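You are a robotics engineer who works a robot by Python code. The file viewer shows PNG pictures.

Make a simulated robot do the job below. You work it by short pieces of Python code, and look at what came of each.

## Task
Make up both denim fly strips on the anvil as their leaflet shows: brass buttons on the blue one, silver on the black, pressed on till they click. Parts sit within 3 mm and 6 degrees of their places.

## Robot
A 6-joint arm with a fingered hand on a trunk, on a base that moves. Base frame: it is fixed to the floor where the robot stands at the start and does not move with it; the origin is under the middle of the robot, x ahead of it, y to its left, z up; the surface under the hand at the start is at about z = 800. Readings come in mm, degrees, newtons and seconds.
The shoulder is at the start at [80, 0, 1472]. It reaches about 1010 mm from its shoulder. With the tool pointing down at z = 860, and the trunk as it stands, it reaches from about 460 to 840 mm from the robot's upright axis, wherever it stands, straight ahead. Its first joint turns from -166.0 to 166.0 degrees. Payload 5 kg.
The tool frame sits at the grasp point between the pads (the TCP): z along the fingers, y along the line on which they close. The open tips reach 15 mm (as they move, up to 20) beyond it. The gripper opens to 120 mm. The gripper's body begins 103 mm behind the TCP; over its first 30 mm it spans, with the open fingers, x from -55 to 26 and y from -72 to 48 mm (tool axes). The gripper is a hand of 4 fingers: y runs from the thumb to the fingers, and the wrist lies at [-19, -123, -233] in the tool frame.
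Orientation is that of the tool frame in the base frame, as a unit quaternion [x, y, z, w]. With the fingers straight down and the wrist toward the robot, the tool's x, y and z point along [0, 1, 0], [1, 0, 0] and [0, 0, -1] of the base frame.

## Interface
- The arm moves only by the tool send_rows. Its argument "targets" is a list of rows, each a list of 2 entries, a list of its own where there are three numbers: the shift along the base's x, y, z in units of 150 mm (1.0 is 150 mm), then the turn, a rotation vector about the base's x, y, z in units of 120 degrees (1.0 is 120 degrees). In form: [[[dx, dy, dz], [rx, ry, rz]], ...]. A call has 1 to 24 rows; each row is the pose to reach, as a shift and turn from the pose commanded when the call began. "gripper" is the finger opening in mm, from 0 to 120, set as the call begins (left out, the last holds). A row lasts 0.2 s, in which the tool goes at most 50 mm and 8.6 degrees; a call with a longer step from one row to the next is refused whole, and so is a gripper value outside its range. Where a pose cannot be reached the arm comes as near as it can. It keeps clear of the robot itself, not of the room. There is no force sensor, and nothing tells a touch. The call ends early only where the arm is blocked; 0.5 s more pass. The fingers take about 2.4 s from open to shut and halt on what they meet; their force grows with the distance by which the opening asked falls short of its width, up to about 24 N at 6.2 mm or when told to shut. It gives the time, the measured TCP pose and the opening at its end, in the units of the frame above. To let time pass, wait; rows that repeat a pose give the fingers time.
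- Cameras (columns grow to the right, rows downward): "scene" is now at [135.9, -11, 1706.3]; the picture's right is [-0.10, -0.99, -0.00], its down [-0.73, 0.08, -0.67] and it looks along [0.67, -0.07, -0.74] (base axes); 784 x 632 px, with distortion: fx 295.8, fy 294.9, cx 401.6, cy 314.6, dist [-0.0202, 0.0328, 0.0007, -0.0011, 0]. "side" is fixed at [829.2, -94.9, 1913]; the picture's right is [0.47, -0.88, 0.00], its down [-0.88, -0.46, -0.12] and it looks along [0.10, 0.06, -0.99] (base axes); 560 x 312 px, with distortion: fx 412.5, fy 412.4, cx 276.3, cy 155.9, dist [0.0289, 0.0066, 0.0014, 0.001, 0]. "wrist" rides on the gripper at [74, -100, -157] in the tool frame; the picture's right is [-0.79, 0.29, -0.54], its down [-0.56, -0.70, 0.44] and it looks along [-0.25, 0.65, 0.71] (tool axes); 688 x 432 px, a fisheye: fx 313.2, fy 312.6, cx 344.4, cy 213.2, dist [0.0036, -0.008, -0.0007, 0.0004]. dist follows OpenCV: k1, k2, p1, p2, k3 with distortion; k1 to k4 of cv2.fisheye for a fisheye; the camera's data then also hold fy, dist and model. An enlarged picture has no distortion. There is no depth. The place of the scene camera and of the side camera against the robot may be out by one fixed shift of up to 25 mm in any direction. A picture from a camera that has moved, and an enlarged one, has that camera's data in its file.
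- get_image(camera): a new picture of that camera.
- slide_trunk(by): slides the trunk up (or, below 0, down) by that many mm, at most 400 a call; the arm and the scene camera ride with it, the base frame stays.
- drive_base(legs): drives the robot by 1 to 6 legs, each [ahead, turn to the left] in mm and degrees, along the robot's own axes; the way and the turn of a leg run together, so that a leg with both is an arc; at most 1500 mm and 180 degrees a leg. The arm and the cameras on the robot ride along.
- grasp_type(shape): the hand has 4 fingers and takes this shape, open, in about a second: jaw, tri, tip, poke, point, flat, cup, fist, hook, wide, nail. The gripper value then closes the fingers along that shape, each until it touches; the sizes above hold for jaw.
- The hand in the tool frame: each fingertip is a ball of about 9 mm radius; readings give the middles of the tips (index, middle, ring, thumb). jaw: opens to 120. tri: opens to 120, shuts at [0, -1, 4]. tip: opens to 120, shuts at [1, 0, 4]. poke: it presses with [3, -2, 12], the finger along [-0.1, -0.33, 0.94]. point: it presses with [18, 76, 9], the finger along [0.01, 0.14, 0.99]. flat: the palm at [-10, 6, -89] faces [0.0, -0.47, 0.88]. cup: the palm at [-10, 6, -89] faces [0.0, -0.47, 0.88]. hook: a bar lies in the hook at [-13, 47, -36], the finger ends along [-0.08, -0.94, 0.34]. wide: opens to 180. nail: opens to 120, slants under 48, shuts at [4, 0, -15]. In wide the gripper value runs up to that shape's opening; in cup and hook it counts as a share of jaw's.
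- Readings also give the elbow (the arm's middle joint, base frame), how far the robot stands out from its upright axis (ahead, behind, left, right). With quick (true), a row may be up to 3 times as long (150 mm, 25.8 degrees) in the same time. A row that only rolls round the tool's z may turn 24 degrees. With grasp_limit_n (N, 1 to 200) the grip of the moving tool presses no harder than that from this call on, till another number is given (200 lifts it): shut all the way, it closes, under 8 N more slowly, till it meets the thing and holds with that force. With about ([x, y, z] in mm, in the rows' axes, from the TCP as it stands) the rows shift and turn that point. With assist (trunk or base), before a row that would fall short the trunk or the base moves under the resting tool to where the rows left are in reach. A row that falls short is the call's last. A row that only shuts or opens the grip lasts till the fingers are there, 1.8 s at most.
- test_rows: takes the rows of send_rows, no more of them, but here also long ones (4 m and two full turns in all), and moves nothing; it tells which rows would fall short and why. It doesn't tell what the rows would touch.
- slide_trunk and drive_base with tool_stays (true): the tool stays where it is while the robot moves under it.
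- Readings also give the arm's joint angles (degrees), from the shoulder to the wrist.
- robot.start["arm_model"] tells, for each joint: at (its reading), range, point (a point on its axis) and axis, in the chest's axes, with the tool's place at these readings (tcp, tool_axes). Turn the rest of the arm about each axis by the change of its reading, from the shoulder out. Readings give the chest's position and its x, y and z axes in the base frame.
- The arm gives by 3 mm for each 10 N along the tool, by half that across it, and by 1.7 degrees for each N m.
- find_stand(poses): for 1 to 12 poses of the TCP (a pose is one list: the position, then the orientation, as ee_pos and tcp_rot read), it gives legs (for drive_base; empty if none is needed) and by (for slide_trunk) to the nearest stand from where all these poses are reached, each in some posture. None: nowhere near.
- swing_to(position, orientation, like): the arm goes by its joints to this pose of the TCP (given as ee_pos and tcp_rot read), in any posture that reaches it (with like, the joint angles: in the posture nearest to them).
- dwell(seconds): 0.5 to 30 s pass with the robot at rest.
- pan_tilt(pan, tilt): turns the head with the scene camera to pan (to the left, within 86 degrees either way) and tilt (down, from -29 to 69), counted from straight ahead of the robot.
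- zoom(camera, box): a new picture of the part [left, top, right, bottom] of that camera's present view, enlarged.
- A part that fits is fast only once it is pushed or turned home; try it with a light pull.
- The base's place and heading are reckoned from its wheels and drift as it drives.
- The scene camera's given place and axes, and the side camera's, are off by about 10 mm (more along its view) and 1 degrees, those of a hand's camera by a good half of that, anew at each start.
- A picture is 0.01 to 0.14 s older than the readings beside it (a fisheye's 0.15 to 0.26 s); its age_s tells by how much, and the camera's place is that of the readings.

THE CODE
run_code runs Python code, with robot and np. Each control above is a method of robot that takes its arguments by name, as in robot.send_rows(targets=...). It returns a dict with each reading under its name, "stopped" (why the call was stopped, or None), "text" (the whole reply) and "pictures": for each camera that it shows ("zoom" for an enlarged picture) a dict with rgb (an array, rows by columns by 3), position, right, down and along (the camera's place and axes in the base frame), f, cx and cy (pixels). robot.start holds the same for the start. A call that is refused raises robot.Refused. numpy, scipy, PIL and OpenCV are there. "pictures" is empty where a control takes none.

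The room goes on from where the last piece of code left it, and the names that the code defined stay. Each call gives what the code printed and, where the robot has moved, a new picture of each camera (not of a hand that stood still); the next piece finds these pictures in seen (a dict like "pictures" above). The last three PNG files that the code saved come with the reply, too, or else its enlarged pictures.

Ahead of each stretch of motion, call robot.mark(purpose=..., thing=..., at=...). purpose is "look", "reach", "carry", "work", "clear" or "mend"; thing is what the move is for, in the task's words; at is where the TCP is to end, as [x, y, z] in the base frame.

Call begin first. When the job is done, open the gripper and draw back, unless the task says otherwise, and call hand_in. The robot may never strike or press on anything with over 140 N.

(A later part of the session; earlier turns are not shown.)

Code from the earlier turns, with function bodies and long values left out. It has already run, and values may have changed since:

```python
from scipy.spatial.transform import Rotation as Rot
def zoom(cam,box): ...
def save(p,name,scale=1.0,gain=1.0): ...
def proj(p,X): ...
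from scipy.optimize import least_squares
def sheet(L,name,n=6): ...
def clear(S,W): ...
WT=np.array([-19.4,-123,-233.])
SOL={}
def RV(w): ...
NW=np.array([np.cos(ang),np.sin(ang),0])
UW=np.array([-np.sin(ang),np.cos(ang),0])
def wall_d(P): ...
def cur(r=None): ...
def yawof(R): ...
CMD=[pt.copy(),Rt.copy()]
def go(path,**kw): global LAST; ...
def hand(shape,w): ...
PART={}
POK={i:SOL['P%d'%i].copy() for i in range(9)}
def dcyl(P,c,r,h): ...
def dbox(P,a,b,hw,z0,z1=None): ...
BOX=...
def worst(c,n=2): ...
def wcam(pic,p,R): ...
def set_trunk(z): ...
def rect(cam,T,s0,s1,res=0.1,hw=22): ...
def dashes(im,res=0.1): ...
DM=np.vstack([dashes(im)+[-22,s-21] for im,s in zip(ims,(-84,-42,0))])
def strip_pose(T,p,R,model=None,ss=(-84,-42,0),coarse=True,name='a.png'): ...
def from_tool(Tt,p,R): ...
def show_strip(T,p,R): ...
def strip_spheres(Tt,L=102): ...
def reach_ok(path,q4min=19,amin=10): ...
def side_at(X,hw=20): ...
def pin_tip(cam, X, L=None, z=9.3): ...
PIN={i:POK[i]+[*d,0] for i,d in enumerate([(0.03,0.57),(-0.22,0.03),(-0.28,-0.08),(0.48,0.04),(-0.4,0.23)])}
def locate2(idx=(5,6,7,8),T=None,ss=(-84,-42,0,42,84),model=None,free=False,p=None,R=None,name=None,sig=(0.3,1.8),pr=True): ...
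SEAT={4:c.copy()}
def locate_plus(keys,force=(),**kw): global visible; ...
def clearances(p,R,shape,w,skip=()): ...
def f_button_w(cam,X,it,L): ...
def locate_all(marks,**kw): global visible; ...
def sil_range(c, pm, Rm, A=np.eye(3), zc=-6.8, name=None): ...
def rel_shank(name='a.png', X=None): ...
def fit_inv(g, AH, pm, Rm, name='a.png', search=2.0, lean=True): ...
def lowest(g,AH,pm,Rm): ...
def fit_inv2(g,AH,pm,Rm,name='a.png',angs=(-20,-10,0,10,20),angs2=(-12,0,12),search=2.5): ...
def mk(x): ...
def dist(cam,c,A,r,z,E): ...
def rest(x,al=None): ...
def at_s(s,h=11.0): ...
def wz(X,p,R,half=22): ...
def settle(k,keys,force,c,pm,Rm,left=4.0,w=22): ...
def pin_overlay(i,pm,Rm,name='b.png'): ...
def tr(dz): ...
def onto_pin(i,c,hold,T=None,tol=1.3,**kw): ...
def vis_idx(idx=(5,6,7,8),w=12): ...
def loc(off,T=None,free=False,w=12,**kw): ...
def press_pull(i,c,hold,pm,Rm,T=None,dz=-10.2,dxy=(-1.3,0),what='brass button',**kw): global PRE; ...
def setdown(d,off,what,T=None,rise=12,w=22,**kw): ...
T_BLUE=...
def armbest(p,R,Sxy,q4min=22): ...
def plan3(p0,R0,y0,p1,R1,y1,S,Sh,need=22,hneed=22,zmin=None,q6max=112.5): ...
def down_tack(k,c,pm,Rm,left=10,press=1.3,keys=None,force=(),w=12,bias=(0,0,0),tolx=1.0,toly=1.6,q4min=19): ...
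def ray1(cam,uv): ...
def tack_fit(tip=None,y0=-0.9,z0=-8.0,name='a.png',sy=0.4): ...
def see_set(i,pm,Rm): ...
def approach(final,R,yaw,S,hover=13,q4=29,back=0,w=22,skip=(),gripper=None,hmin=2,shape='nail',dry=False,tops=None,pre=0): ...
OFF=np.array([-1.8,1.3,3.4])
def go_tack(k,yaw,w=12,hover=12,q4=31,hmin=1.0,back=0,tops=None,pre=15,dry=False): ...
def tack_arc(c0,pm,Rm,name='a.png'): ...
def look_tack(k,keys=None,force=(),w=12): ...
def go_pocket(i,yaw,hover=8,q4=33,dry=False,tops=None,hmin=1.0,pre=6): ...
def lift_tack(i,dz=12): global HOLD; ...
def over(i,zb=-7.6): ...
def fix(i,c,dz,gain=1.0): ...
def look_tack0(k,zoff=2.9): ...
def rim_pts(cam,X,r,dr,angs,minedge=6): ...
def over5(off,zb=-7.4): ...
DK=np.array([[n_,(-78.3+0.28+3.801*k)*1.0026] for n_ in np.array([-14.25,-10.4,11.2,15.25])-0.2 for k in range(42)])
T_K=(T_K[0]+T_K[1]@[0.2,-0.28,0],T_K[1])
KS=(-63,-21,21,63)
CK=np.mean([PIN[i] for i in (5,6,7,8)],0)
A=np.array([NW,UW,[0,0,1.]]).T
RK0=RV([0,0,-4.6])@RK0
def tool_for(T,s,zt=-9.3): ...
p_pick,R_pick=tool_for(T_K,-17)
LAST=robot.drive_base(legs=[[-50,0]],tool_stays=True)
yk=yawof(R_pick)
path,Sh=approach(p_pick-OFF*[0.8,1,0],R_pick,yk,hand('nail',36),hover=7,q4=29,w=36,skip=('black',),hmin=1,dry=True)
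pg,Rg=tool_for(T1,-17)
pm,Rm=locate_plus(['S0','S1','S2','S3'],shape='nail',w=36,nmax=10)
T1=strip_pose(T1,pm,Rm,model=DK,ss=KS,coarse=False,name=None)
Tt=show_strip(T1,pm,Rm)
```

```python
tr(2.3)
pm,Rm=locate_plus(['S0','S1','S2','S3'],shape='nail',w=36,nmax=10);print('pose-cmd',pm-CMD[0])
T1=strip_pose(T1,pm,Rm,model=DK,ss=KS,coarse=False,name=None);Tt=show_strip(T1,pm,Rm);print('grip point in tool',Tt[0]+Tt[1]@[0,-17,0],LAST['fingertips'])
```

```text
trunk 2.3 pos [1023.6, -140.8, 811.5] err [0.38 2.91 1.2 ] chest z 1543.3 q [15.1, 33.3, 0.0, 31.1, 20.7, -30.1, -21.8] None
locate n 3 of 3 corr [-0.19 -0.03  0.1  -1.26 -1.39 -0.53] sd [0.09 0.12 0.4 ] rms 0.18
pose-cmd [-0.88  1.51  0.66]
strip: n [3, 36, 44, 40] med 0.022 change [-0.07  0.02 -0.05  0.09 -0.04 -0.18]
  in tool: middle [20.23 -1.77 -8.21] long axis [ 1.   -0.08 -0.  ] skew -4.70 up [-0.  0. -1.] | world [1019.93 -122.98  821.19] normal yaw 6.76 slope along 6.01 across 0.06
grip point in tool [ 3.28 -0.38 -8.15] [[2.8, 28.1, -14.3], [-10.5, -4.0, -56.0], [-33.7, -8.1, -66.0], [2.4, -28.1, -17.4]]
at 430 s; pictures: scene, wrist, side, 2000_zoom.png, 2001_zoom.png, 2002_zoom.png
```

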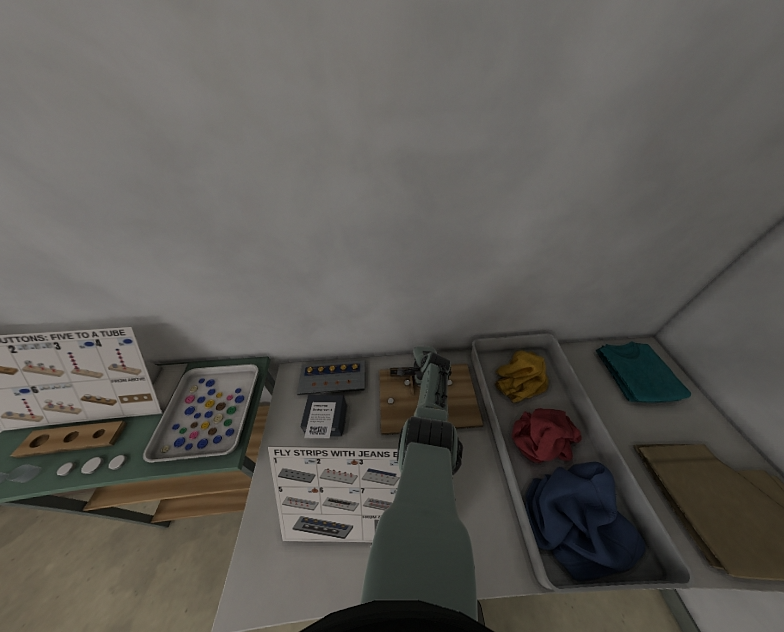

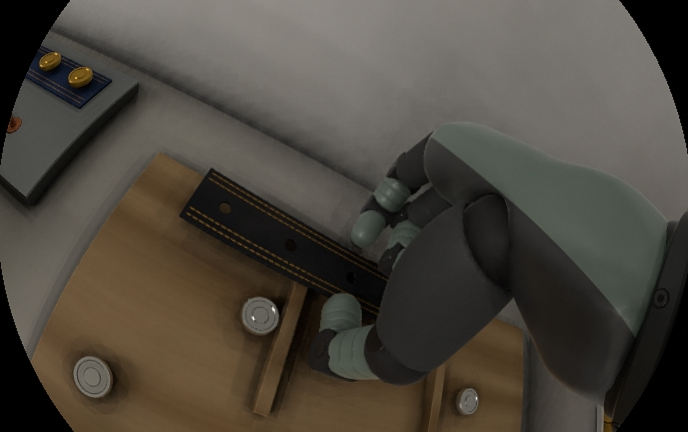

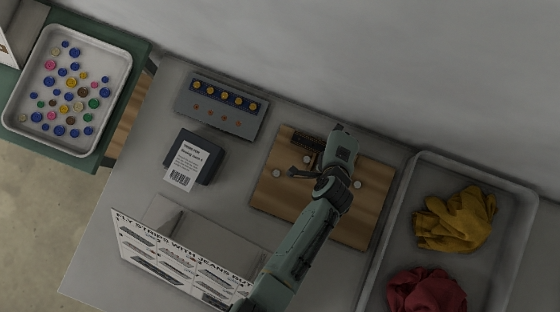

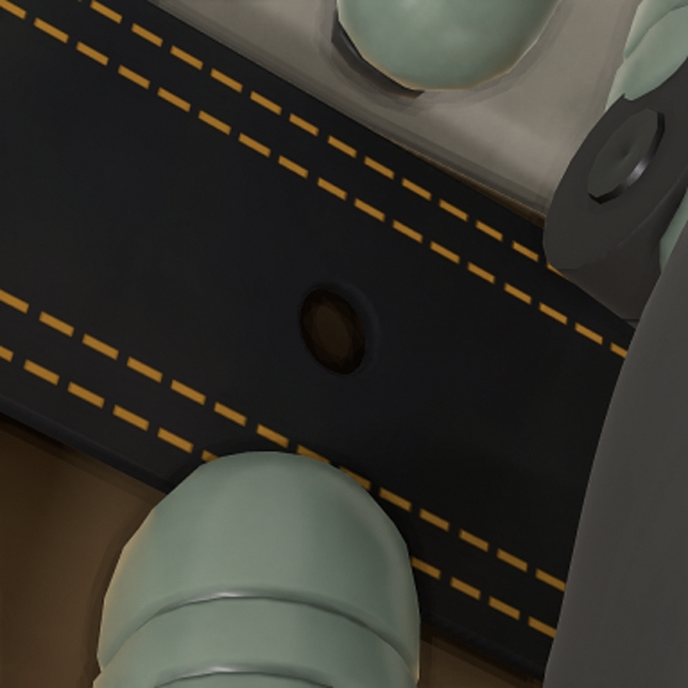

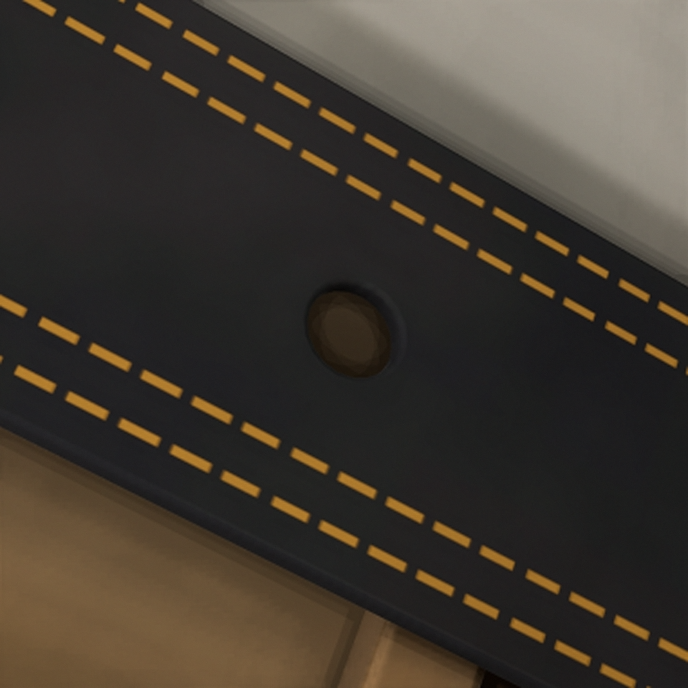

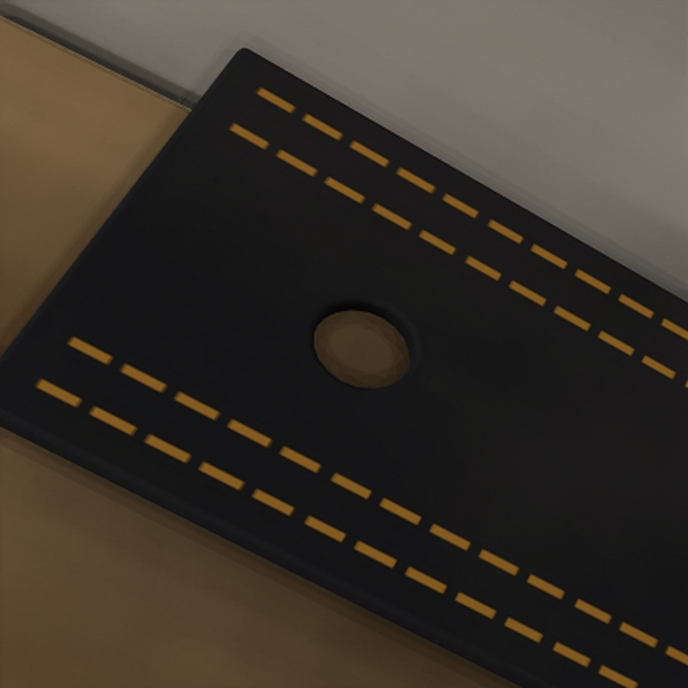

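```python
go([(CMD[0]+[0,0,-0.7],CMD[1])]*2,gripper=0,grasp_limit_n=5)
pm,Rm=locate_plus(['S0','S1','S2','S3'],shape='nail',w=28,nmax=10);print('pose-cmd',pm-CMD[0])
T1=strip_pose(T1,pm,Rm,model=DK,ss=KS,coarse=False,name=None);Tt=show_strip(T1,pm,Rm);print('grip point in tool',Tt[0]+Tt[1]@[0,-17,0],LAST['fingertips'])
save(zoom('wrist',[290,205,410,335]),'a.png',1.3,2.2)
```

```text
t 431.0 pos [1023.7 -139.6  810.2] err [0.48 4.11 0.6 ] rot err [ 0.21 -0.07 -0.13] width 29.5 stopped None chest z 1543.3 q [15.0, 33.4, 0.0, 30.7, 20.7, -29.9, -21.9]
  tips [4.0, 24.5, -14.5] [3.0, -25.8, -15.9]
locate n 3 of 3 corr [-0.18 -0.02  0.12 -1.58 -2.85 -0.39] sd [0.09 0.12 0.4 ] rms 0.23
pose-cmd [-1.09  1.26  0.2 ]
strip: n [3, 33, 44, 39] med 0.025 change [ 0.11  0.08 -0.88  0.16  0.48  0.01]
  in tool: middle [21.08 -1.43 -9.34] long axis [ 1.   -0.07 -0.  ] skew -3.81 up [-0.  0. -1.] | world [1020.04 -122.49  821.25] normal yaw 5.87 slope along 6.11 across -0.10
grip point in tool [ 4.11 -0.31 -9.26] [[4.0, 24.5, -14.5], [-10.8, -4.3, -62.7], [-32.5, -8.6, -72.1], [3.0, -25.8, -15.9]]
at 431 s; pictures: scene, wrist, side, a.png
```

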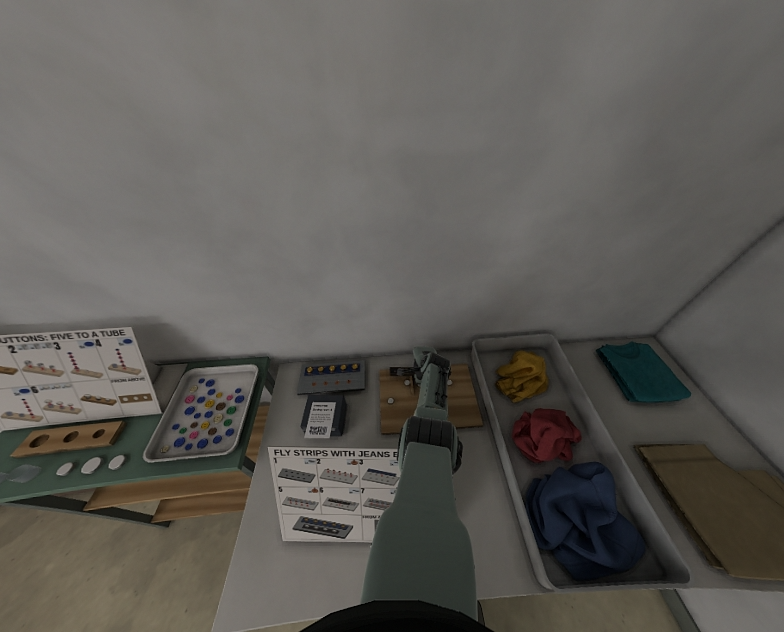

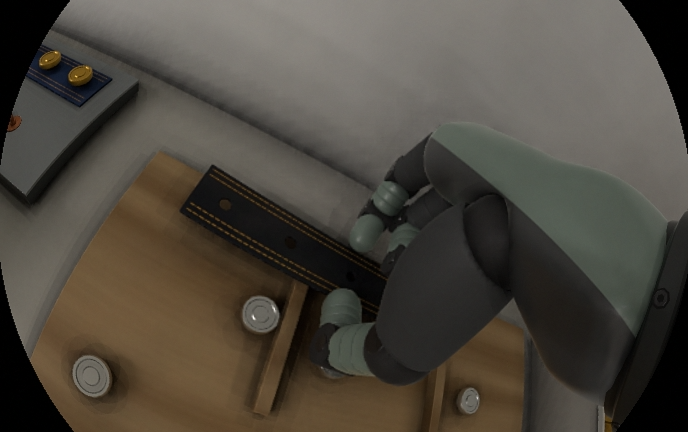

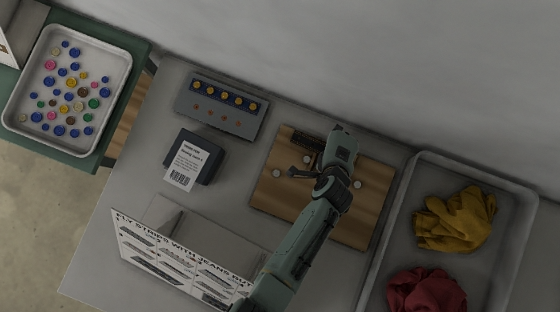

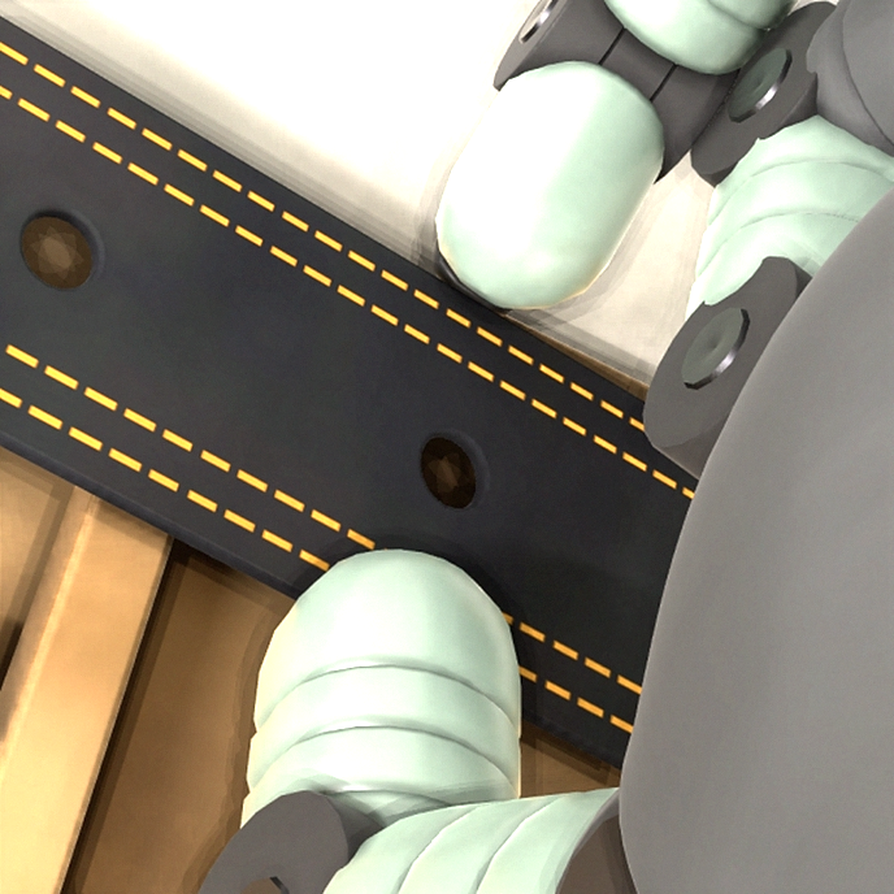

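```python
robot.mark(purpose='carry',thing='black denim strip onto the near row of tacks',at=tool_for((CK+[0,0,5],A),-17)[0].tolist())
set_trunk(1558.5)
p_,R_=cur();T1=strip_pose(from_tool(Tt,p_,R_),p_,R_,model=DK,ss=KS,coarse=False,name='b.png');Tt=show_strip(T1,p_,R_);print('grip point in tool',Tt[0]+Tt[1]@[0,-17,0],LAST['width'])
```

```text
trunk 14.2 pos [1023.7, -139.1, 825.7] err [0.48 4.61 1.9 ] chest z 1556.8 q [15.0, 33.4, 0.0, 30.7, 20.7, -29.9, -21.9] None
strip: n [4, 34, 44, 40] med 0.026 change [-0.67  0.3  -0.08  0.21 -0.01 -0.23]
  in tool: middle [21.09 -1.23 -9.1 ] long axis [ 1.   -0.07  0.01] skew -3.73 up [ 0.01  0.01 -1.  ] | world [1021.86 -119.13  836.97] normal yaw 5.67 slope along 5.62 across -0.41
grip point in tool [ 4.12 -0.12 -9.22] 29.5
at 432 s; pictures: scene, wrist, side, b.png
```

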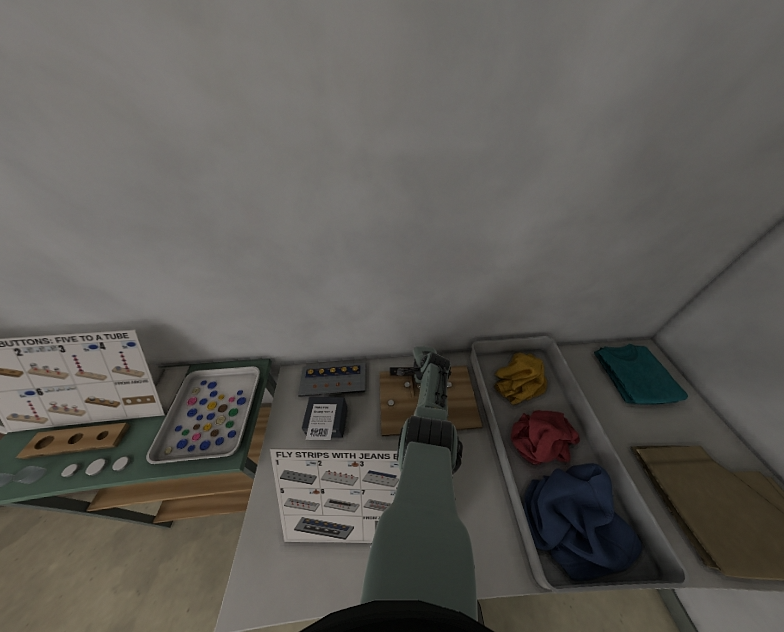

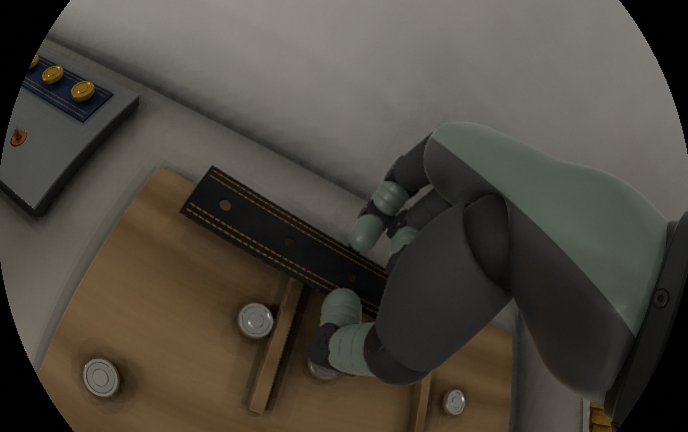

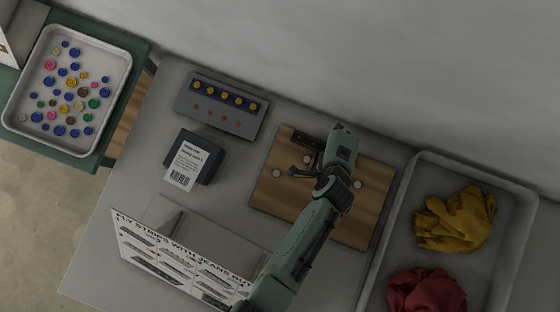

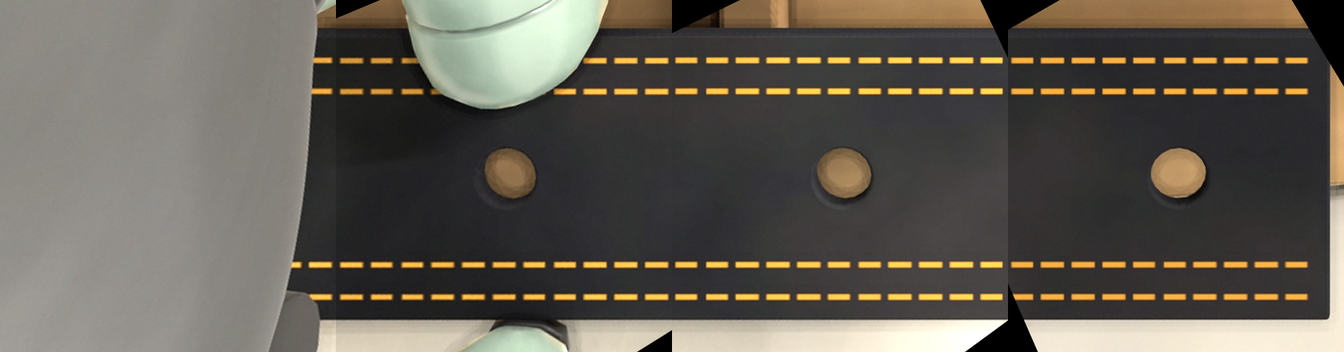

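```python
BOX.pop('black',None)
CK=np.mean([PIN[i] for i in (5,6,7,8)],0)
def goalK(h,Tt,roll=0):
    T=(CK+[0,0,h+2],A);R=A@Tt[1].T;return T[0]-R@Tt[0],R
def strip_clear(p,R,Tt):
    T=from_tool(Tt,p,R);P=T[0]+np.array([[n_,s_,-2] for n_ in np.linspace(-18,18,7) for s_ in np.linspace(-81,81,41)])@T[1].T
    o={'box':dbox(P,*BOX['box']).min(),'rib':min(dbox(P,*BOX[k]).min() for k in ('rib1','rib2')),'wall':wall_d(P).min()}
    for k,c_ in PART.items(): o[k]=dcyl(P,c_,10,9.3).min()
    for i,c_ in PIN.items(): o['P%d'%i]=(dcyl(P,c_,10,11.3) if i in SEAT else dcyl(P,c_,1.8,9.3)).min()
    k=min(o,key=o.get);return k,round(float(o[k]),1)
pf,Rf=goalK(4,Tt);yf=yawof(Rf);print(pf,yf)
SK=np.vstack([hand('nail',30),strip_spheres(Tt,81)])
path,Sh=approach(pf-[-1.2,1.5,0],Rf,yf,SK,hover=11,q4=28,w=30,skip=('P7',),hmin=1,dry=True)
for p,R in path: print(p.round(),round(yawof(R),1),strip_clear(p,R,Tt),np.round(clear(Sh,p+R@WT)[:2]))
```

```text
[967.78 149.42 811.99] 3.1993024644674004
plan3 pen 0 arm 18 hand 26 q4 30 q6 43
  trunk 1558 rows 11 arm 18 (9, 'box', 10.8) mid 33 drop 0 True
hover arm [20. 34.] final P3 3 P2 5 box 8
[1021. -131.  836.] 2.1 ('rib', 24.2) [32. 39.]
[1017. -103.  854.] 2.2 ('rib', 39.6) [24. 48.]
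[1011.  -66.  865.] 2.4 ('rib', 48.4) [21. 54.]
[1005.  -28.  868.] 2.6 ('S1', 53.7) [19. 56.]
[999.  11. 869.] 2.7 ('P4', 54.5) [18. 57.]
[993.  50. 868.] 2.7 ('P4', 51.6) [19. 56.]
[986.  87. 861.] 2.7 ('P8', 44.6) [19. 52.]
[977. 122. 845.] 2.9 ('P8', 28.0) [18. 45.]
[971. 141. 830.] 3.1 ('P8', 12.5) [19. 38.]
[969. 148. 823.] 3.2 ('P8', 5.7) [20. 34.]
[969. 148. 823.] 3.2 ('P8', 5.7) [20. 34.]
at 432 s; pictures: none, as the robot has not moved
```

```python
approach(pf-[-1.2,1.5,0],Rf,yf,SK,hover=11,q4=28,w=30,skip=('P7',),hmin=1)
def seeK(off=None,name='b.png'):
    global Tt
    p_,R_=cur()
    if off is not None: p_=CMD[0]+np.array(off)
    pm,Rm,_=locate2(idx=[],p=p_,R=R_)
    T=strip_pose(from_tool(Tt,pm,Rm),pm,Rm,model=DK,ss=KS,coarse=False,name=name);Tt=show_strip(T,pm,Rm)
    for i,s in zip((8,7,6,5),KS):
        d=T[0]+T[1]@[0,s,-2]-PIN[i];print('  hole',i,'across %.2f along %.2f underside %.2f'%(d@NW,d@UW,d[2]))
    print('pose-cmd',pm-CMD[0]);return pm,Rm,T
pm,Rm,T1=seeK([-1.2,1.5,1.5])
```

```text
plan3 pen 0 arm 18 hand 26 q4 30 q6 43
  trunk 1558 rows 11 arm 18 (9, 'box', 10.8) mid 33 drop 0 True
hover arm [20. 34.] final P3 3 P2 5 box 8
(11, 16.4, [29, 30, 32, 33, 35, 36, 39, 43, 47, 48, 48], 11)
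t 435.0 pos [967.4 151.4 825. ] err [-1.58  3.48  2.01] rot err [0.45 0.15 0.2 ] width 29.4 stopped None chest z 1556.8 q [-18.7, 31.9, 0.0, 33.7, -24.9, -32.9, 40.7]
  tips [4.0, 24.5, -14.5] [3.0, -25.8, -15.9]
rims [] dashes [28, 33, 24] corr [-0.13  0.03 -0.06  0.15  1.04 -0.11] sd [0.67 0.72 0.18] strip change [-0.    0.    0.09  0.04  0.13  0.  ] med 0.14
strip: n [13, 11] med 0.175 change [-3.39  2.44 -0.87  1.53 -0.53 -2.63]
  in tool: middle [20.64  0.31 -6.47] long axis [ 1.   -0.05  0.07] skew -2.95 up [ 0.07  0.05 -1.  ] | world [967.02 170.99 831.12] normal yaw 6.27 slope along -3.06 across -2.55
  hole 8 across 0.55 along 0.16 underside 17.24
  hole 7 across 1.76 along 0.60 underside 15.01
  hole 6 across 2.01 along -0.15 underside 12.77
  hole 5 across 2.39 along 0.78 underside 10.52
pose-cmd [-1.05  2.54  1.39]
at 435 s; pictures: scene, wrist, side, b.png
```

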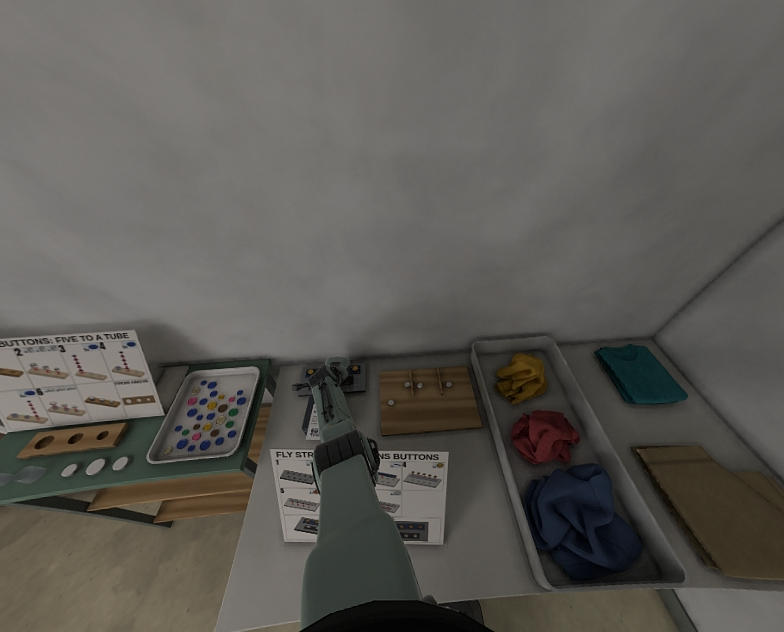

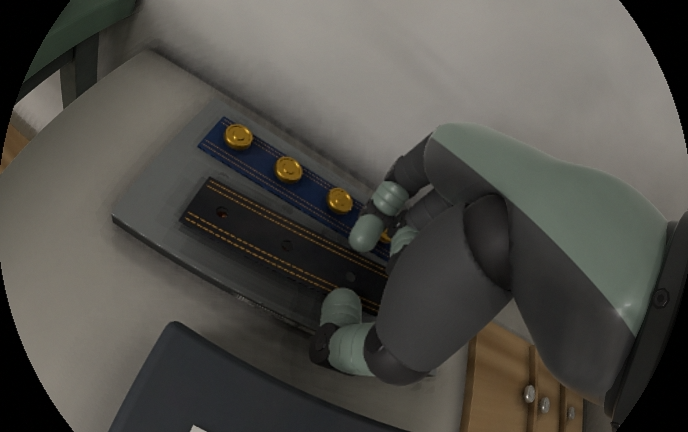

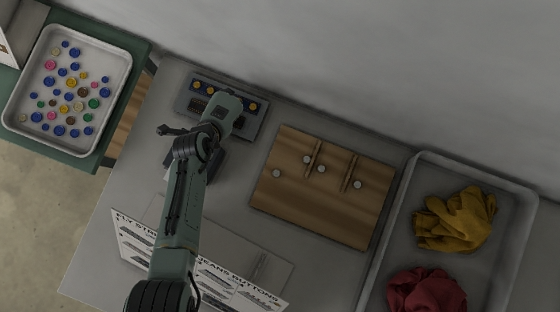

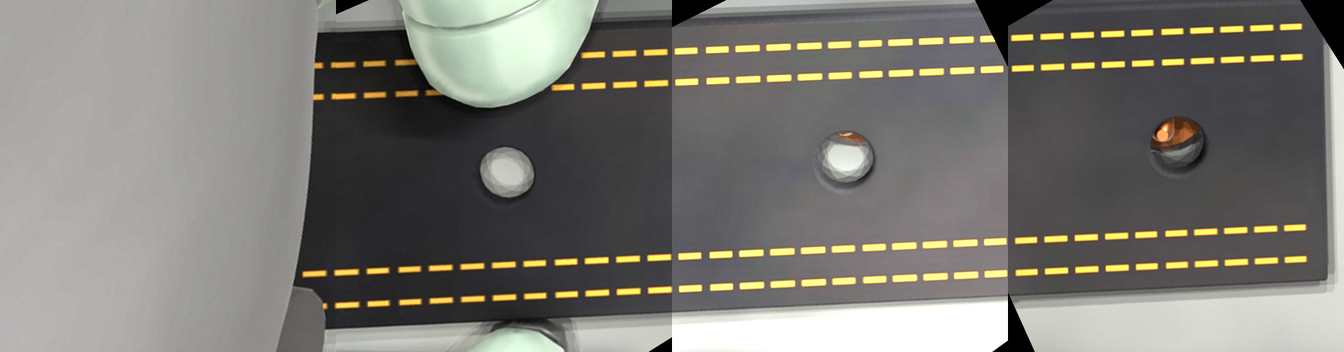

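```python
Tt_lift=(np.array([21.09,-1.23,-9.1]),RV([0,0,0.87])@RK0.T) 
def fitK(Tt0,pm,Rm,name='b.png',sags=(0,-1.5,1.5,-3,3,-4.5,-6,-8),ss=(-21,21,63)):
    T0=from_tool(Tt0,pm,Rm);cams=[wcam(wz(T0[0]+T0[1]@[0,s,0],pm,Rm,42),pm,Rm) for s in ss];best=None
    for sag in sags:
        G=T0[0]+T0[1]@[0,-17,0];Rs=T0[1]@RV([sag,0,0]);Ts=(G+Rs@[0,17,0],Rs);x=np.zeros(6)
        mk=lambda x:(Ts[0]+Ts[1]@x[3:],Ts[1]@RV(x[:3]))
        for it in range(4):
            T=mk(x);obs=[];I=[]
            for c_,s in zip(cams,ss):
                im=rect(c_,T,s-21,s+21);I.append(im);d=dashes(im)+[-22,s-21]
                if not len(d): continue
                D=np.linalg.norm(d[:,None]-DK[None],axis=2);j=D.argmin(1);ok=D.min(1)<(1.7 if it<2 else 0.5)
                if ok.any(): obs.append((c_,DK[j[ok]],proj(c_,T[0]+np.c_[d[ok],np.zeros(ok.sum())]@T[1].T)))
            if not obs: break
            rr=lambda x:np.concatenate([((proj(c_,mk(x)[0]+np.c_[M,np.zeros(len(M))]@mk(x)[1].T)-uv)/c_['f']*200).ravel() for c_,M,uv in obs])
            f=least_squares(lambda x:np.r_[rr(x)/0.1,x/20],x,loss='soft_l1');x=f.x
        if not obs: continue
        n=sum(len(o[1]) for o in obs);med=np.median(np.abs(f.fun[:-6]))*0.1
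        if best is None or n-300*med>best[0]: best=(n-300*med,n,med,sag,mk(x),I)
        if n>105 and med<0.04: break
    _,n,med,sag,T,I=best;print('fitK n',n,'med %.3f'%med,'start',sag)
    if name: save(np.hstack(I),name,0.9,2.0)
    return T
T1=fitK(Tt_lift,pm,Rm);Tt=show_strip(T1,pm,Rm);print('grip point',Tt[0]+Tt[1]@[0,-17,0])
def holesK(T):
    for i,s in zip((8,7,6,5),KS):
        d=T[0]+T[1]@[0,s,-2]-PIN[i];print('  hole',i,'across %.2f along %.2f underside %.2f'%(d@NW,d@UW,d[2]))
holesK(T1)
```

```text
fitK n 117 med 0.020 start -3
  in tool: middle [21.09 -0.98 -6.58] long axis [ 0.99 -0.06  0.12] skew -3.43 up [ 0.12  0.01 -0.99] | world [965.7  171.37 831.23] normal yaw 6.73 slope along -6.11 across -0.75
grip point [ 4.24  0.03 -8.61]
  hole 8 across -0.14 along 0.85 underside 20.70
  hole 7 across 0.73 along 1.11 underside 16.24
  hole 6 across 0.64 along 0.18 underside 11.77
  hole 5 across 0.68 along 0.94 underside 7.30
at 435 s; pictures: b.png
```

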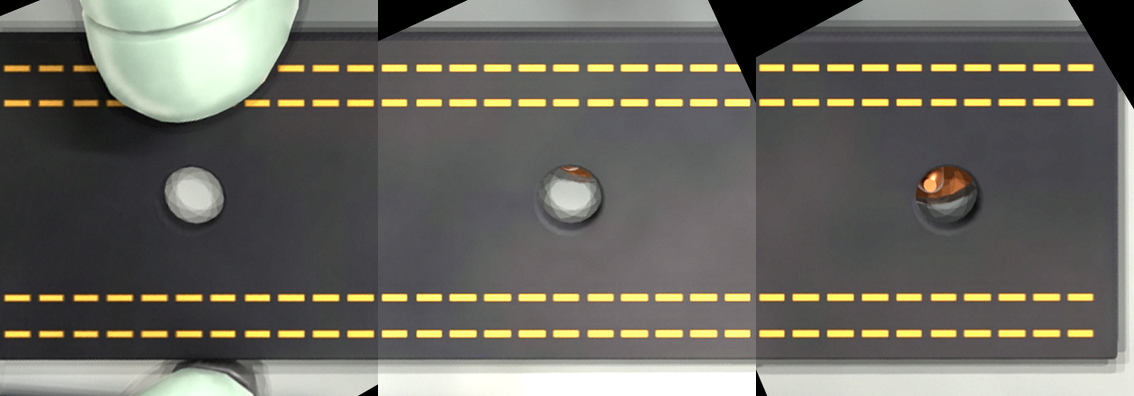

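```python
d=-0.75*NW-1.3*UW
path=[(CMD[0]+d*a+[0,0,-4.0*b],CMD[1]) for a,b in ((0.9,0.15),(1,0.6),(1,1),(1,1))];assert reach_ok(path);go(path)
def seeK(off):
    global Tt
    pm,Rm,_=locate2(idx=[],p=CMD[0]+np.array(off),R=cur()[1],sig=(0.2,1.0))
    T=fitK(Tt,pm,Rm);Tt=show_strip(T,pm,Rm);holesK(T);print('pose-cmd',pm-CMD[0]);return pm,Rm,T
pm,Rm,T1=seeK([-0.9,2.8,1.4])
```

```text
reach: arm 19 q4 32..34 True
t 436.4 pos [968.3 148.8 820.4] err [-0.09  2.26  1.41] rot err [0.05 0.06 0.04] width 29.4 stopped None chest z 1556.8 q [-18.7, 32.2, 0.0, 32.3, -26.1, -32.1, 41.7]
  tips [4.0, 24.5, -14.5] [3.0, -25.8, -15.9]
numpy/_core/fromnumeric.py:3860: RuntimeWarning: Mean of empty slice.
  return _methods._mean(a, axis=axis, dtype=dtype,
numpy/_core/_methods.py:144: RuntimeWarning: invalid value encountered in scalar divide
  ret = ret.dtype.type(ret / rcount)
rims [] dashes [] corr [0. 0. 0. 0. 0. 0.] sd [1. 1. 1.] strip change [0. 0. 0. 0. 0. 0.] med nan
fitK n 118 med 0.022 start 0
  in tool: middle [21.08 -1.   -6.56] long axis [ 0.99 -0.06  0.12] skew -3.42 up [ 0.12  0.01 -0.99] | world [965.26 170.27 827.11] normal yaw 6.62 slope along -6.47 across -0.73
  hole 8 across -0.83 along -0.16 underside 16.98
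  hole 7 across 0.12 along 0.08 underside 12.25
  hole 6 across 0.12 along -0.88 underside 7.53
  hole 5 across 0.23 along -0.15 underside 2.80
pose-cmd [-0.9  2.8  1.4]
at 436 s; pictures: scene, wrist, side, b.png
```

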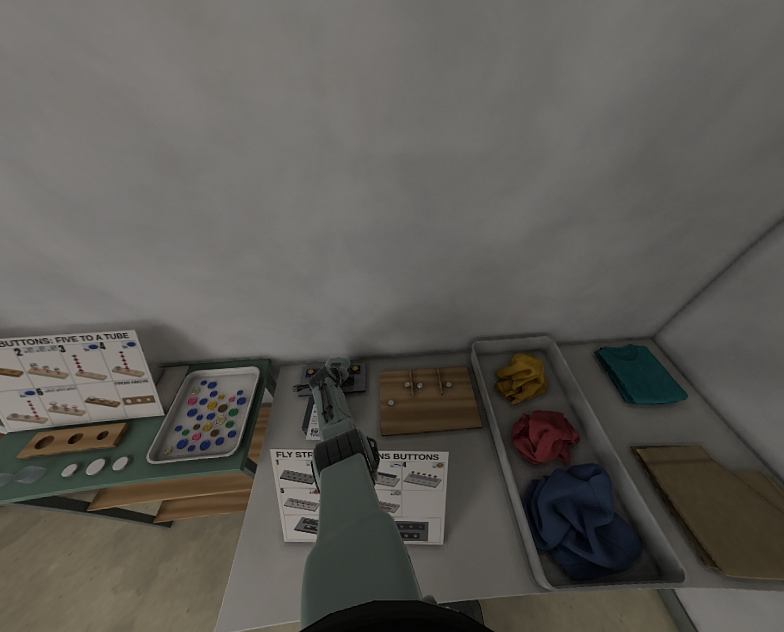

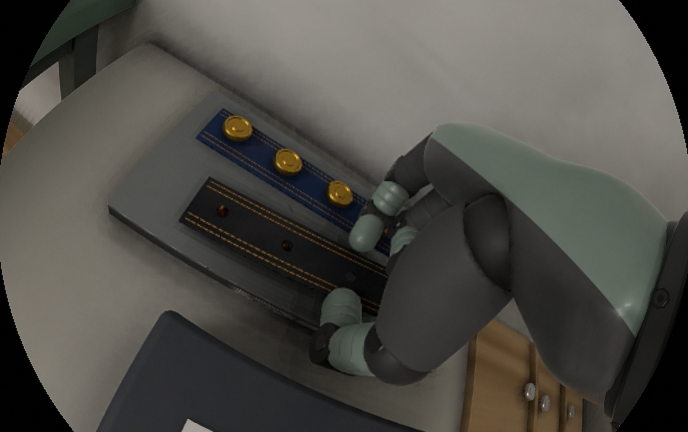

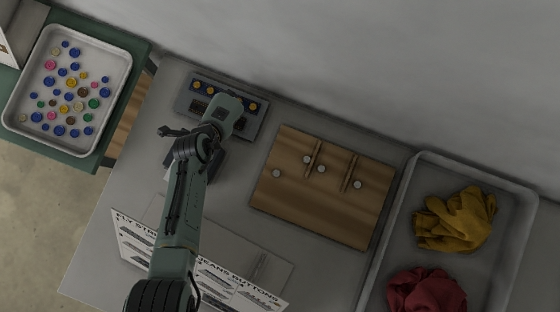

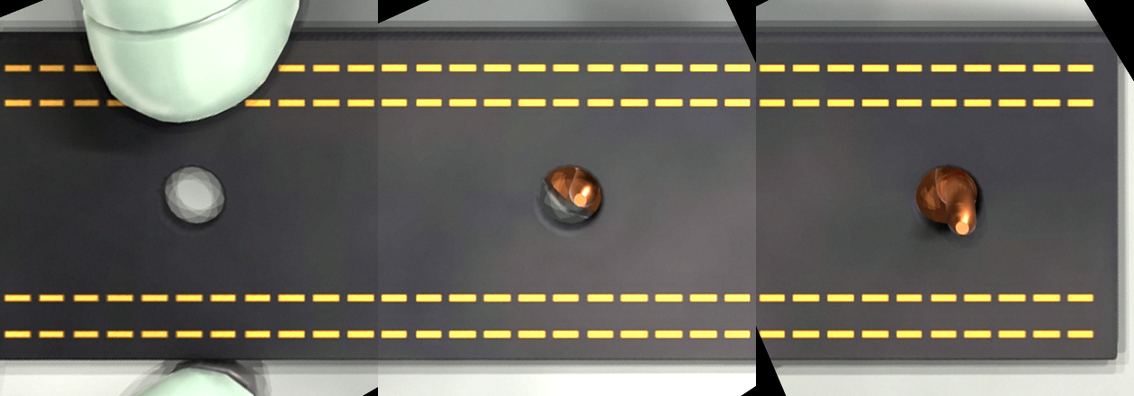

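```python
def locB(off):
    best=None
    for dx,dy,dz in ((0,0,0),(-1,-1,0),(1,1,0),(-1,1,0),(1,-1,0),(0,0,-1.5),(0,0,1.5)):
        p0=CMD[0]+np.array(off)+[dx,dy,dz];R0=cur()[1];cam=wcam(wz(T_BLUE[0]+T_BLUE[1]@[0,-42,0],p0,R0,42),p0,R0) if best is None else wcam(pic_,p0,R0)
        if best is None: pic_=wz(T_BLUE[0]+T_BLUE[1]@[0,-42,0],p0,R0,42);cam=wcam(pic_,p0,R0)
        d=dashes(rect(cam,T_BLUE,-63,-21))+[-22,-63];D=np.linalg.norm(d[:,None]-DM[None],axis=2).min(1) if len(d) else np.array([9.]);sc=np.median(D)
        if best is None or sc<best[0]: best=(sc,p0)
    print('start',best[0],best[1]-CMD[0]);return locate2(idx=[],p=best[1],R=cur()[1],ss=(-84,-42,0),sig=(0.2,1.5))[:2]
pm,Rm=locB([-0.9,2.8,1.4]);T1=from_tool(Tt,pm,Rm);holesK(T1);print(pm-CMD[0]);show_strip(T1,pm,Rm)
L=[]
for i in (5,6):
    cam=wcam(wz(PIN[i]+[0,0,9],pm,Rm,16),pm,Rm);c_,s_=pin_tip(cam,PIN[i],L);print(i,'tip seen - map',c_-PIN[i],s_)
sheet(L,'a.png',2)
```

```text
start 0.756755790003065 [-1.9  3.8  1.4]
rims [] dashes [28, 31, 24] corr [-0.27  0.01 -0.03 -0.1   0.52 -0.18] sd [0.64 0.68 0.18] strip change [-0.    0.    0.08 -0.01  0.11  0.  ] med 0.23
  hole 8 across -1.74 along 1.54 underside 16.98
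  hole 7 across -0.78 along 1.76 underside 12.07
  hole 6 across -0.76 along 0.78 underside 7.15
  hole 5 across -0.64 along 1.48 underside 2.23
[-2.    4.32  1.22]
  in tool: middle [21.08 -1.   -6.56] long axis [ 0.99 -0.06  0.12] skew -3.42 up [ 0.12  0.01 -0.99] | world [964.18 171.83 826.83] normal yaw 6.60 slope along -6.73 across -0.78
5 tip seen - map [-0.76  0.44  0.  ] 0.7739520159587718
6 tip seen - map [-0.24 -0.2   0.  ] 0.7443922590648173
at 436 s; pictures: a.png
```

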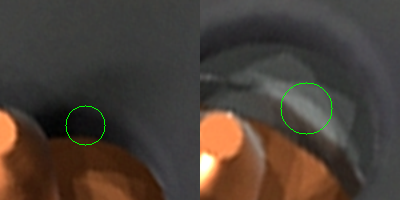

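```python
pm,Rm,_=locate2(idx=[],p=CMD[0]+[-1.5,1.0,1.2],R=cur()[1],ss=(-84,-42,0),sig=(0.2,1.5));T1=from_tool(Tt,pm,Rm);holesK(T1);print(pm-CMD[0]);show_strip(T1,pm,Rm)
L=[]
for i in (5,6):
    cam=wcam(wz(PIN[i]+[0,0,9],pm,Rm,16),pm,Rm);c_,s_=pin_tip(cam,PIN[i],L);print(i,'tip seen - map',c_-PIN[i],s_)
sheet(L,'a.png',2)
```

```text
rims [] dashes [28, 33, 26] corr [-0.18  0.01 -0.01  0.01 -0.31 -0.08] sd [0.64 0.66 0.17] strip change [-0.    0.    0.01 -0.01 -0.07  0.  ] med 0.08
  hole 8 across -1.67 along -2.14 underside 16.82
  hole 7 across -0.72 along -1.92 underside 11.97
  hole 6 across -0.72 along -2.90 underside 7.12
  hole 5 across -0.60 along -2.18 underside 2.26
[-1.49  0.69  1.12]
  in tool: middle [21.08 -1.   -6.56] long axis [ 0.99 -0.06  0.12] skew -3.42 up [ 0.12  0.01 -0.99] | world [964.67 168.18 826.77] normal yaw 6.62 slope along -6.64 across -0.77
5 tip seen - map [-0.4  -0.44  0.  ] 0.9787785328747455
6 tip seen - map [-0.48 -1.2   0.  ] 0.9840850353051838
at 436 s; pictures: a.png
```

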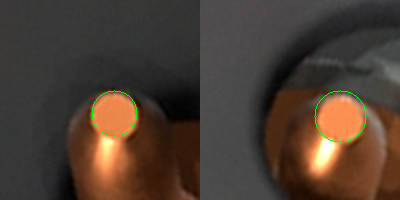

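```python
d=0.35*NW+1.3*UW;Rn=RV([0,0,0.25])@CMD[1]
path=[(CMD[0]+d*a+[0,0,-2.0*b],Rn) for a,b in ((0.9,0.1),(1,0.6),(1,1),(1,1))];assert reach_ok(path);go(path)
def seeK(off):
    global Tt
    best=None
    for dy in (0,1.3,-1.3):
        pm,Rm,_=locate2(idx=[],p=CMD[0]+np.array(off)+[0,dy,0],R=cur()[1],ss=(-84,-42,0),sig=(0.2,1.5),pr=False)
        cam=wcam(wz(PIN[5]+[0,0,9],pm,Rm,16),pm,Rm);c_,s_=pin_tip(cam,PIN[5])
        if np.linalg.norm(pm-CMD[0]-off-[0,dy,0])>1e-3 and s_>0.9: break
    L=[]
    for i in (5,6,7):
        cam=wcam(wz(PIN[i]+[0,0,9],pm,Rm,16),pm,Rm);c_,s_=pin_tip(cam,PIN[i],L);print(i,'tip seen - map',c_-PIN[i],round(s_,2))
    sheet(L,'a.png',3)
    T=fitK(Tt,pm,Rm);Tt=show_strip(T,pm,Rm);holesK(T);print('pose-cmd',pm-CMD[0]);return pm,Rm,T
pm,Rm,T1=seeK([-1.3,1.4,1.2])
```

```text
reach: arm 21 q4 30..31 True
t 437.4 pos [967.1 150.5 819.2] err [-1.48  2.63  2.21] rot err [-0.03  0.13  0.04] width 29.4 stopped None chest z 1556.8 q [-18.7, 32.8, 0.0, 30.8, -26.8, -31.4, 42.5]
  tips [4.0, 24.5, -14.5] [3.0, -25.8, -15.9]
5 tip seen - map [-0.6  -0.44  0.  ] 0.98
6 tip seen - map [-0.68 -1.2   0.  ] 0.97
7 tip seen - map [0.64 0.68 0.  ] 0.83
fitK n 118 med 0.029 start 0
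  in tool: middle [21.13 -1.04 -6.96] long axis [ 0.99 -0.06  0.1 ] skew -3.41 up [ 0.11  0.01 -0.99] | world [965.13 169.17 825.9 ] normal yaw 6.78 slope along -5.86 across -0.83
  hole 8 across -0.91 along -1.29 underside 15.10
  hole 7 across -0.09 along -1.00 underside 10.82
  hole 6 across -0.20 along -1.92 underside 6.53
  hole 5 across -0.21 along -1.14 underside 2.24
pose-cmd [-1.13  0.29  1.89]
at 437 s; pictures: scene, wrist, side, a.png, b.png
```

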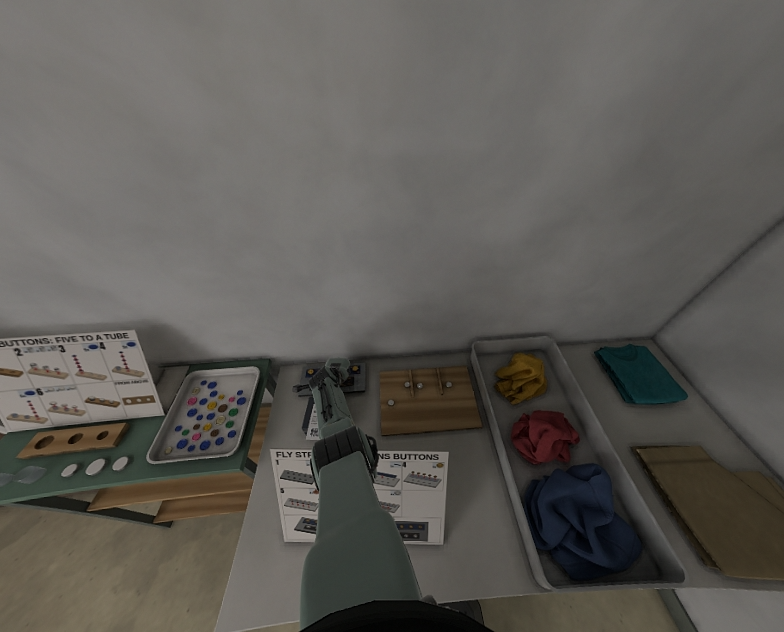

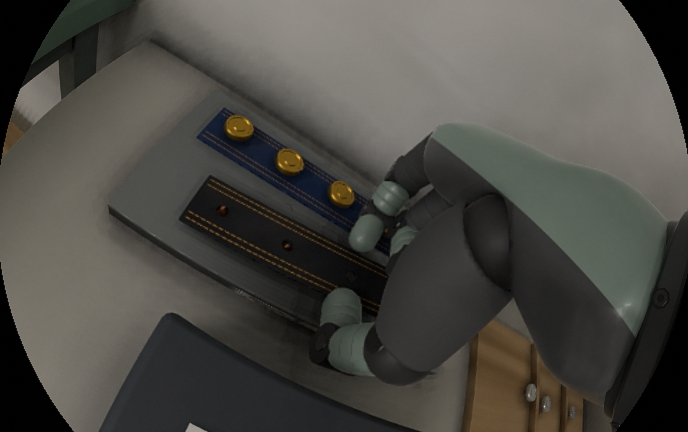

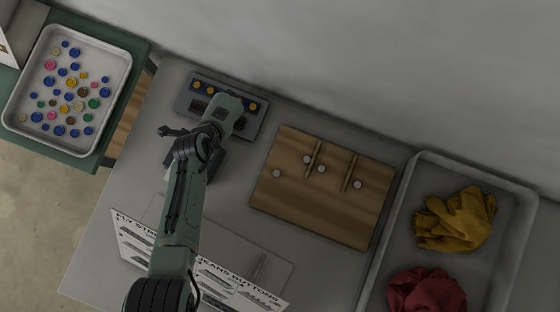

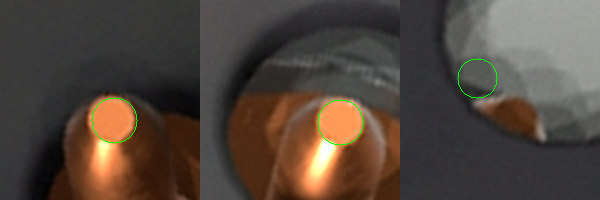

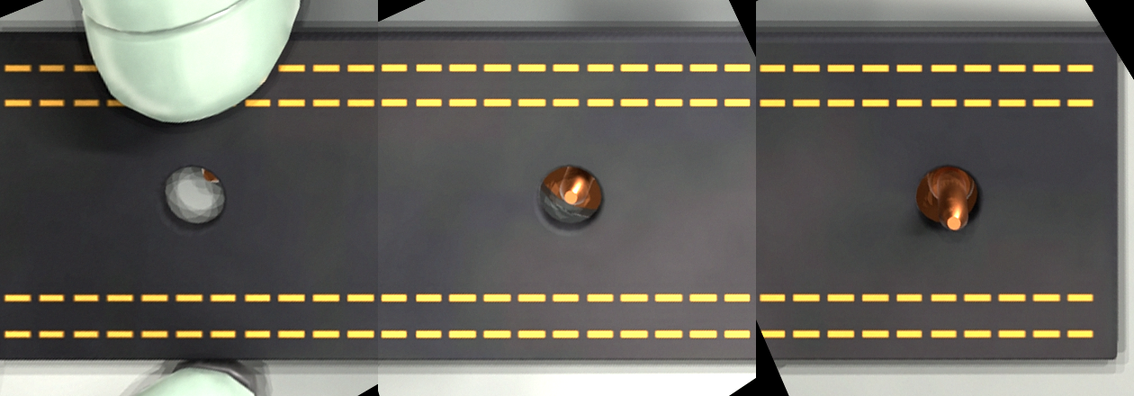

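```python
pe=pm+[0,0,-7.3];print(worst(clearances(pe,Rm,'nail',33,('P7','P6','P8')),3))
tr(-7.2)
G=Tt[0]+Tt[1]@[0,-17,0];Rs=Tt[1]@RV([4,0,0]);Tt=(G+Rs@[0,17,0],Rs)
pm,Rm,T1=seeK([-0.9,0.7,1.6])
```

```text
P3 3 P2 4 box 5
trunk -7.2 pos [969.7, 149.5, 811.2] err [1.12 1.63 1.41] chest z 1551.5 q [-18.7, 32.9, 0.0, 30.8, -26.8, -31.4, 42.5] None
Traceback (most recent call last):
  File "code168", line 6, in locate2
    tiles={s:wz(T[0]+T[1]@[0,s,0],p,R,42) for s in ss};tiles={s:q for s,q in tiles.items() if q is not None}
             ~~^^^^^^^^^^^^^^^^^^^^^^^^^^
  File "code242", line 3, in wz
    u=proj(wcam(WFULL,p,R),X)[0]
           ~~~~^^^^^^^^^^^
  File "code50", line 2, in wcam
    q=wtool(pic);q['position']=R@q['position']+p
  File "code36", line 3, in wtool
    m=G(('m','wrist'));Rn=STN[3]['R'].T@VIEW['wr3']['R'];pn=STN[3]['R'].T@(VIEW['wr3']['pos']-STN[3]['p'])
TypeError: 'numpy.ndarray' object is not callable
at 438 s; pictures: scene, wrist, side
```

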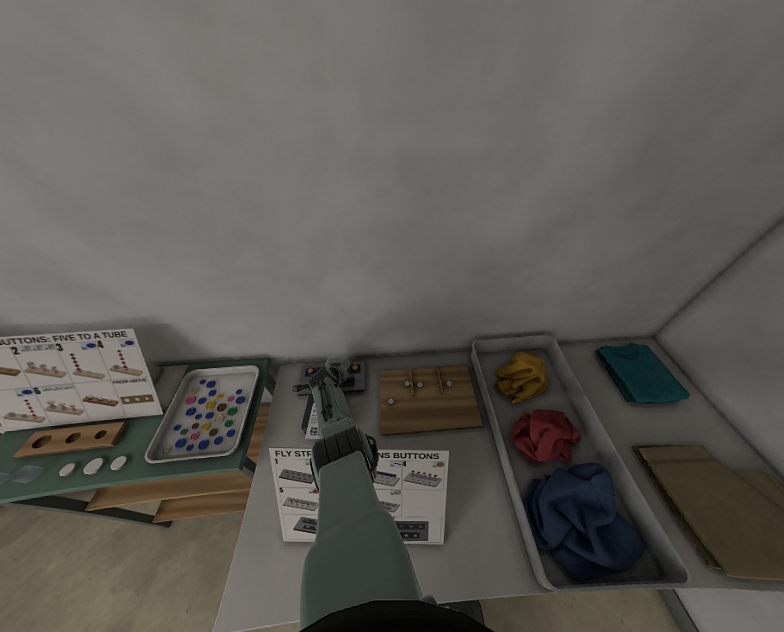

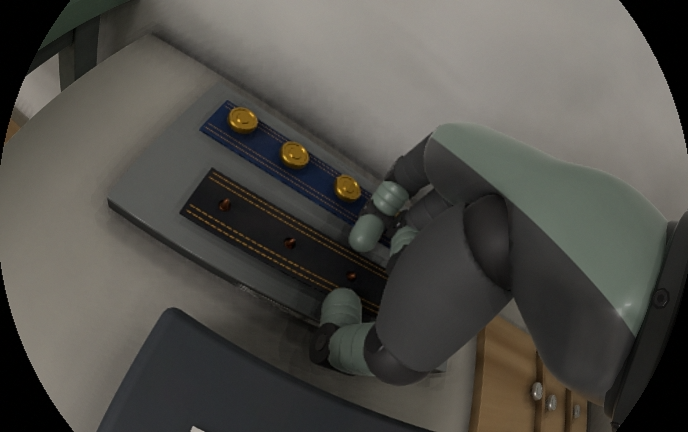

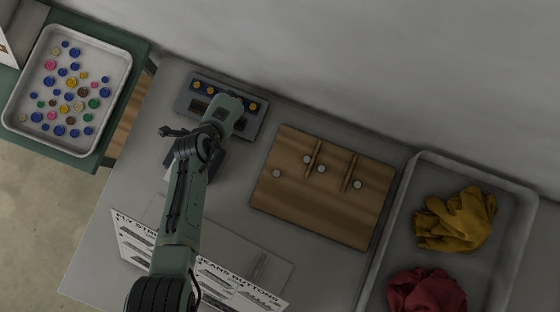

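```python
G=lambda k:SOL.get(k,np.zeros(6))
pm,Rm,T1=seeK([-0.9,0.7,1.6])
print(worst(clearances(pm,Rm,'nail',34,('P7','P6','P8')),3))
side=zoom('side',[165,60,285,150]);save(side,'c.png',1.4,1.8)
```

```text
5 tip seen - map [-0.4  -0.48  0.  ] 0.98
6 tip seen - map [-0.48 -1.16  0.  ] 0.97
7 tip seen - map [-0.48 -0.4   0.  ] 0.9
fitK n 117 med 0.026 start 0
  in tool: middle [21.15 -0.92 -8.36] long axis [ 1.   -0.06  0.04] skew -3.33 up [ 0.04  0.01 -1.  ] | world [965.16 168.99 819.69] normal yaw 6.74 slope along -1.93 across -0.39
  hole 8 across -0.95 along -1.63 underside 4.57
  hole 7 across -0.08 along -1.15 underside 3.16
  hole 6 across -0.17 along -1.86 underside 1.75
  hole 5 across -0.13 along -0.89 underside 0.33
pose-cmd [-1.21  0.1   1.46]
P3 3 P2 4 box 5
at 438 s; pictures: a.png, b.png, c.png
```

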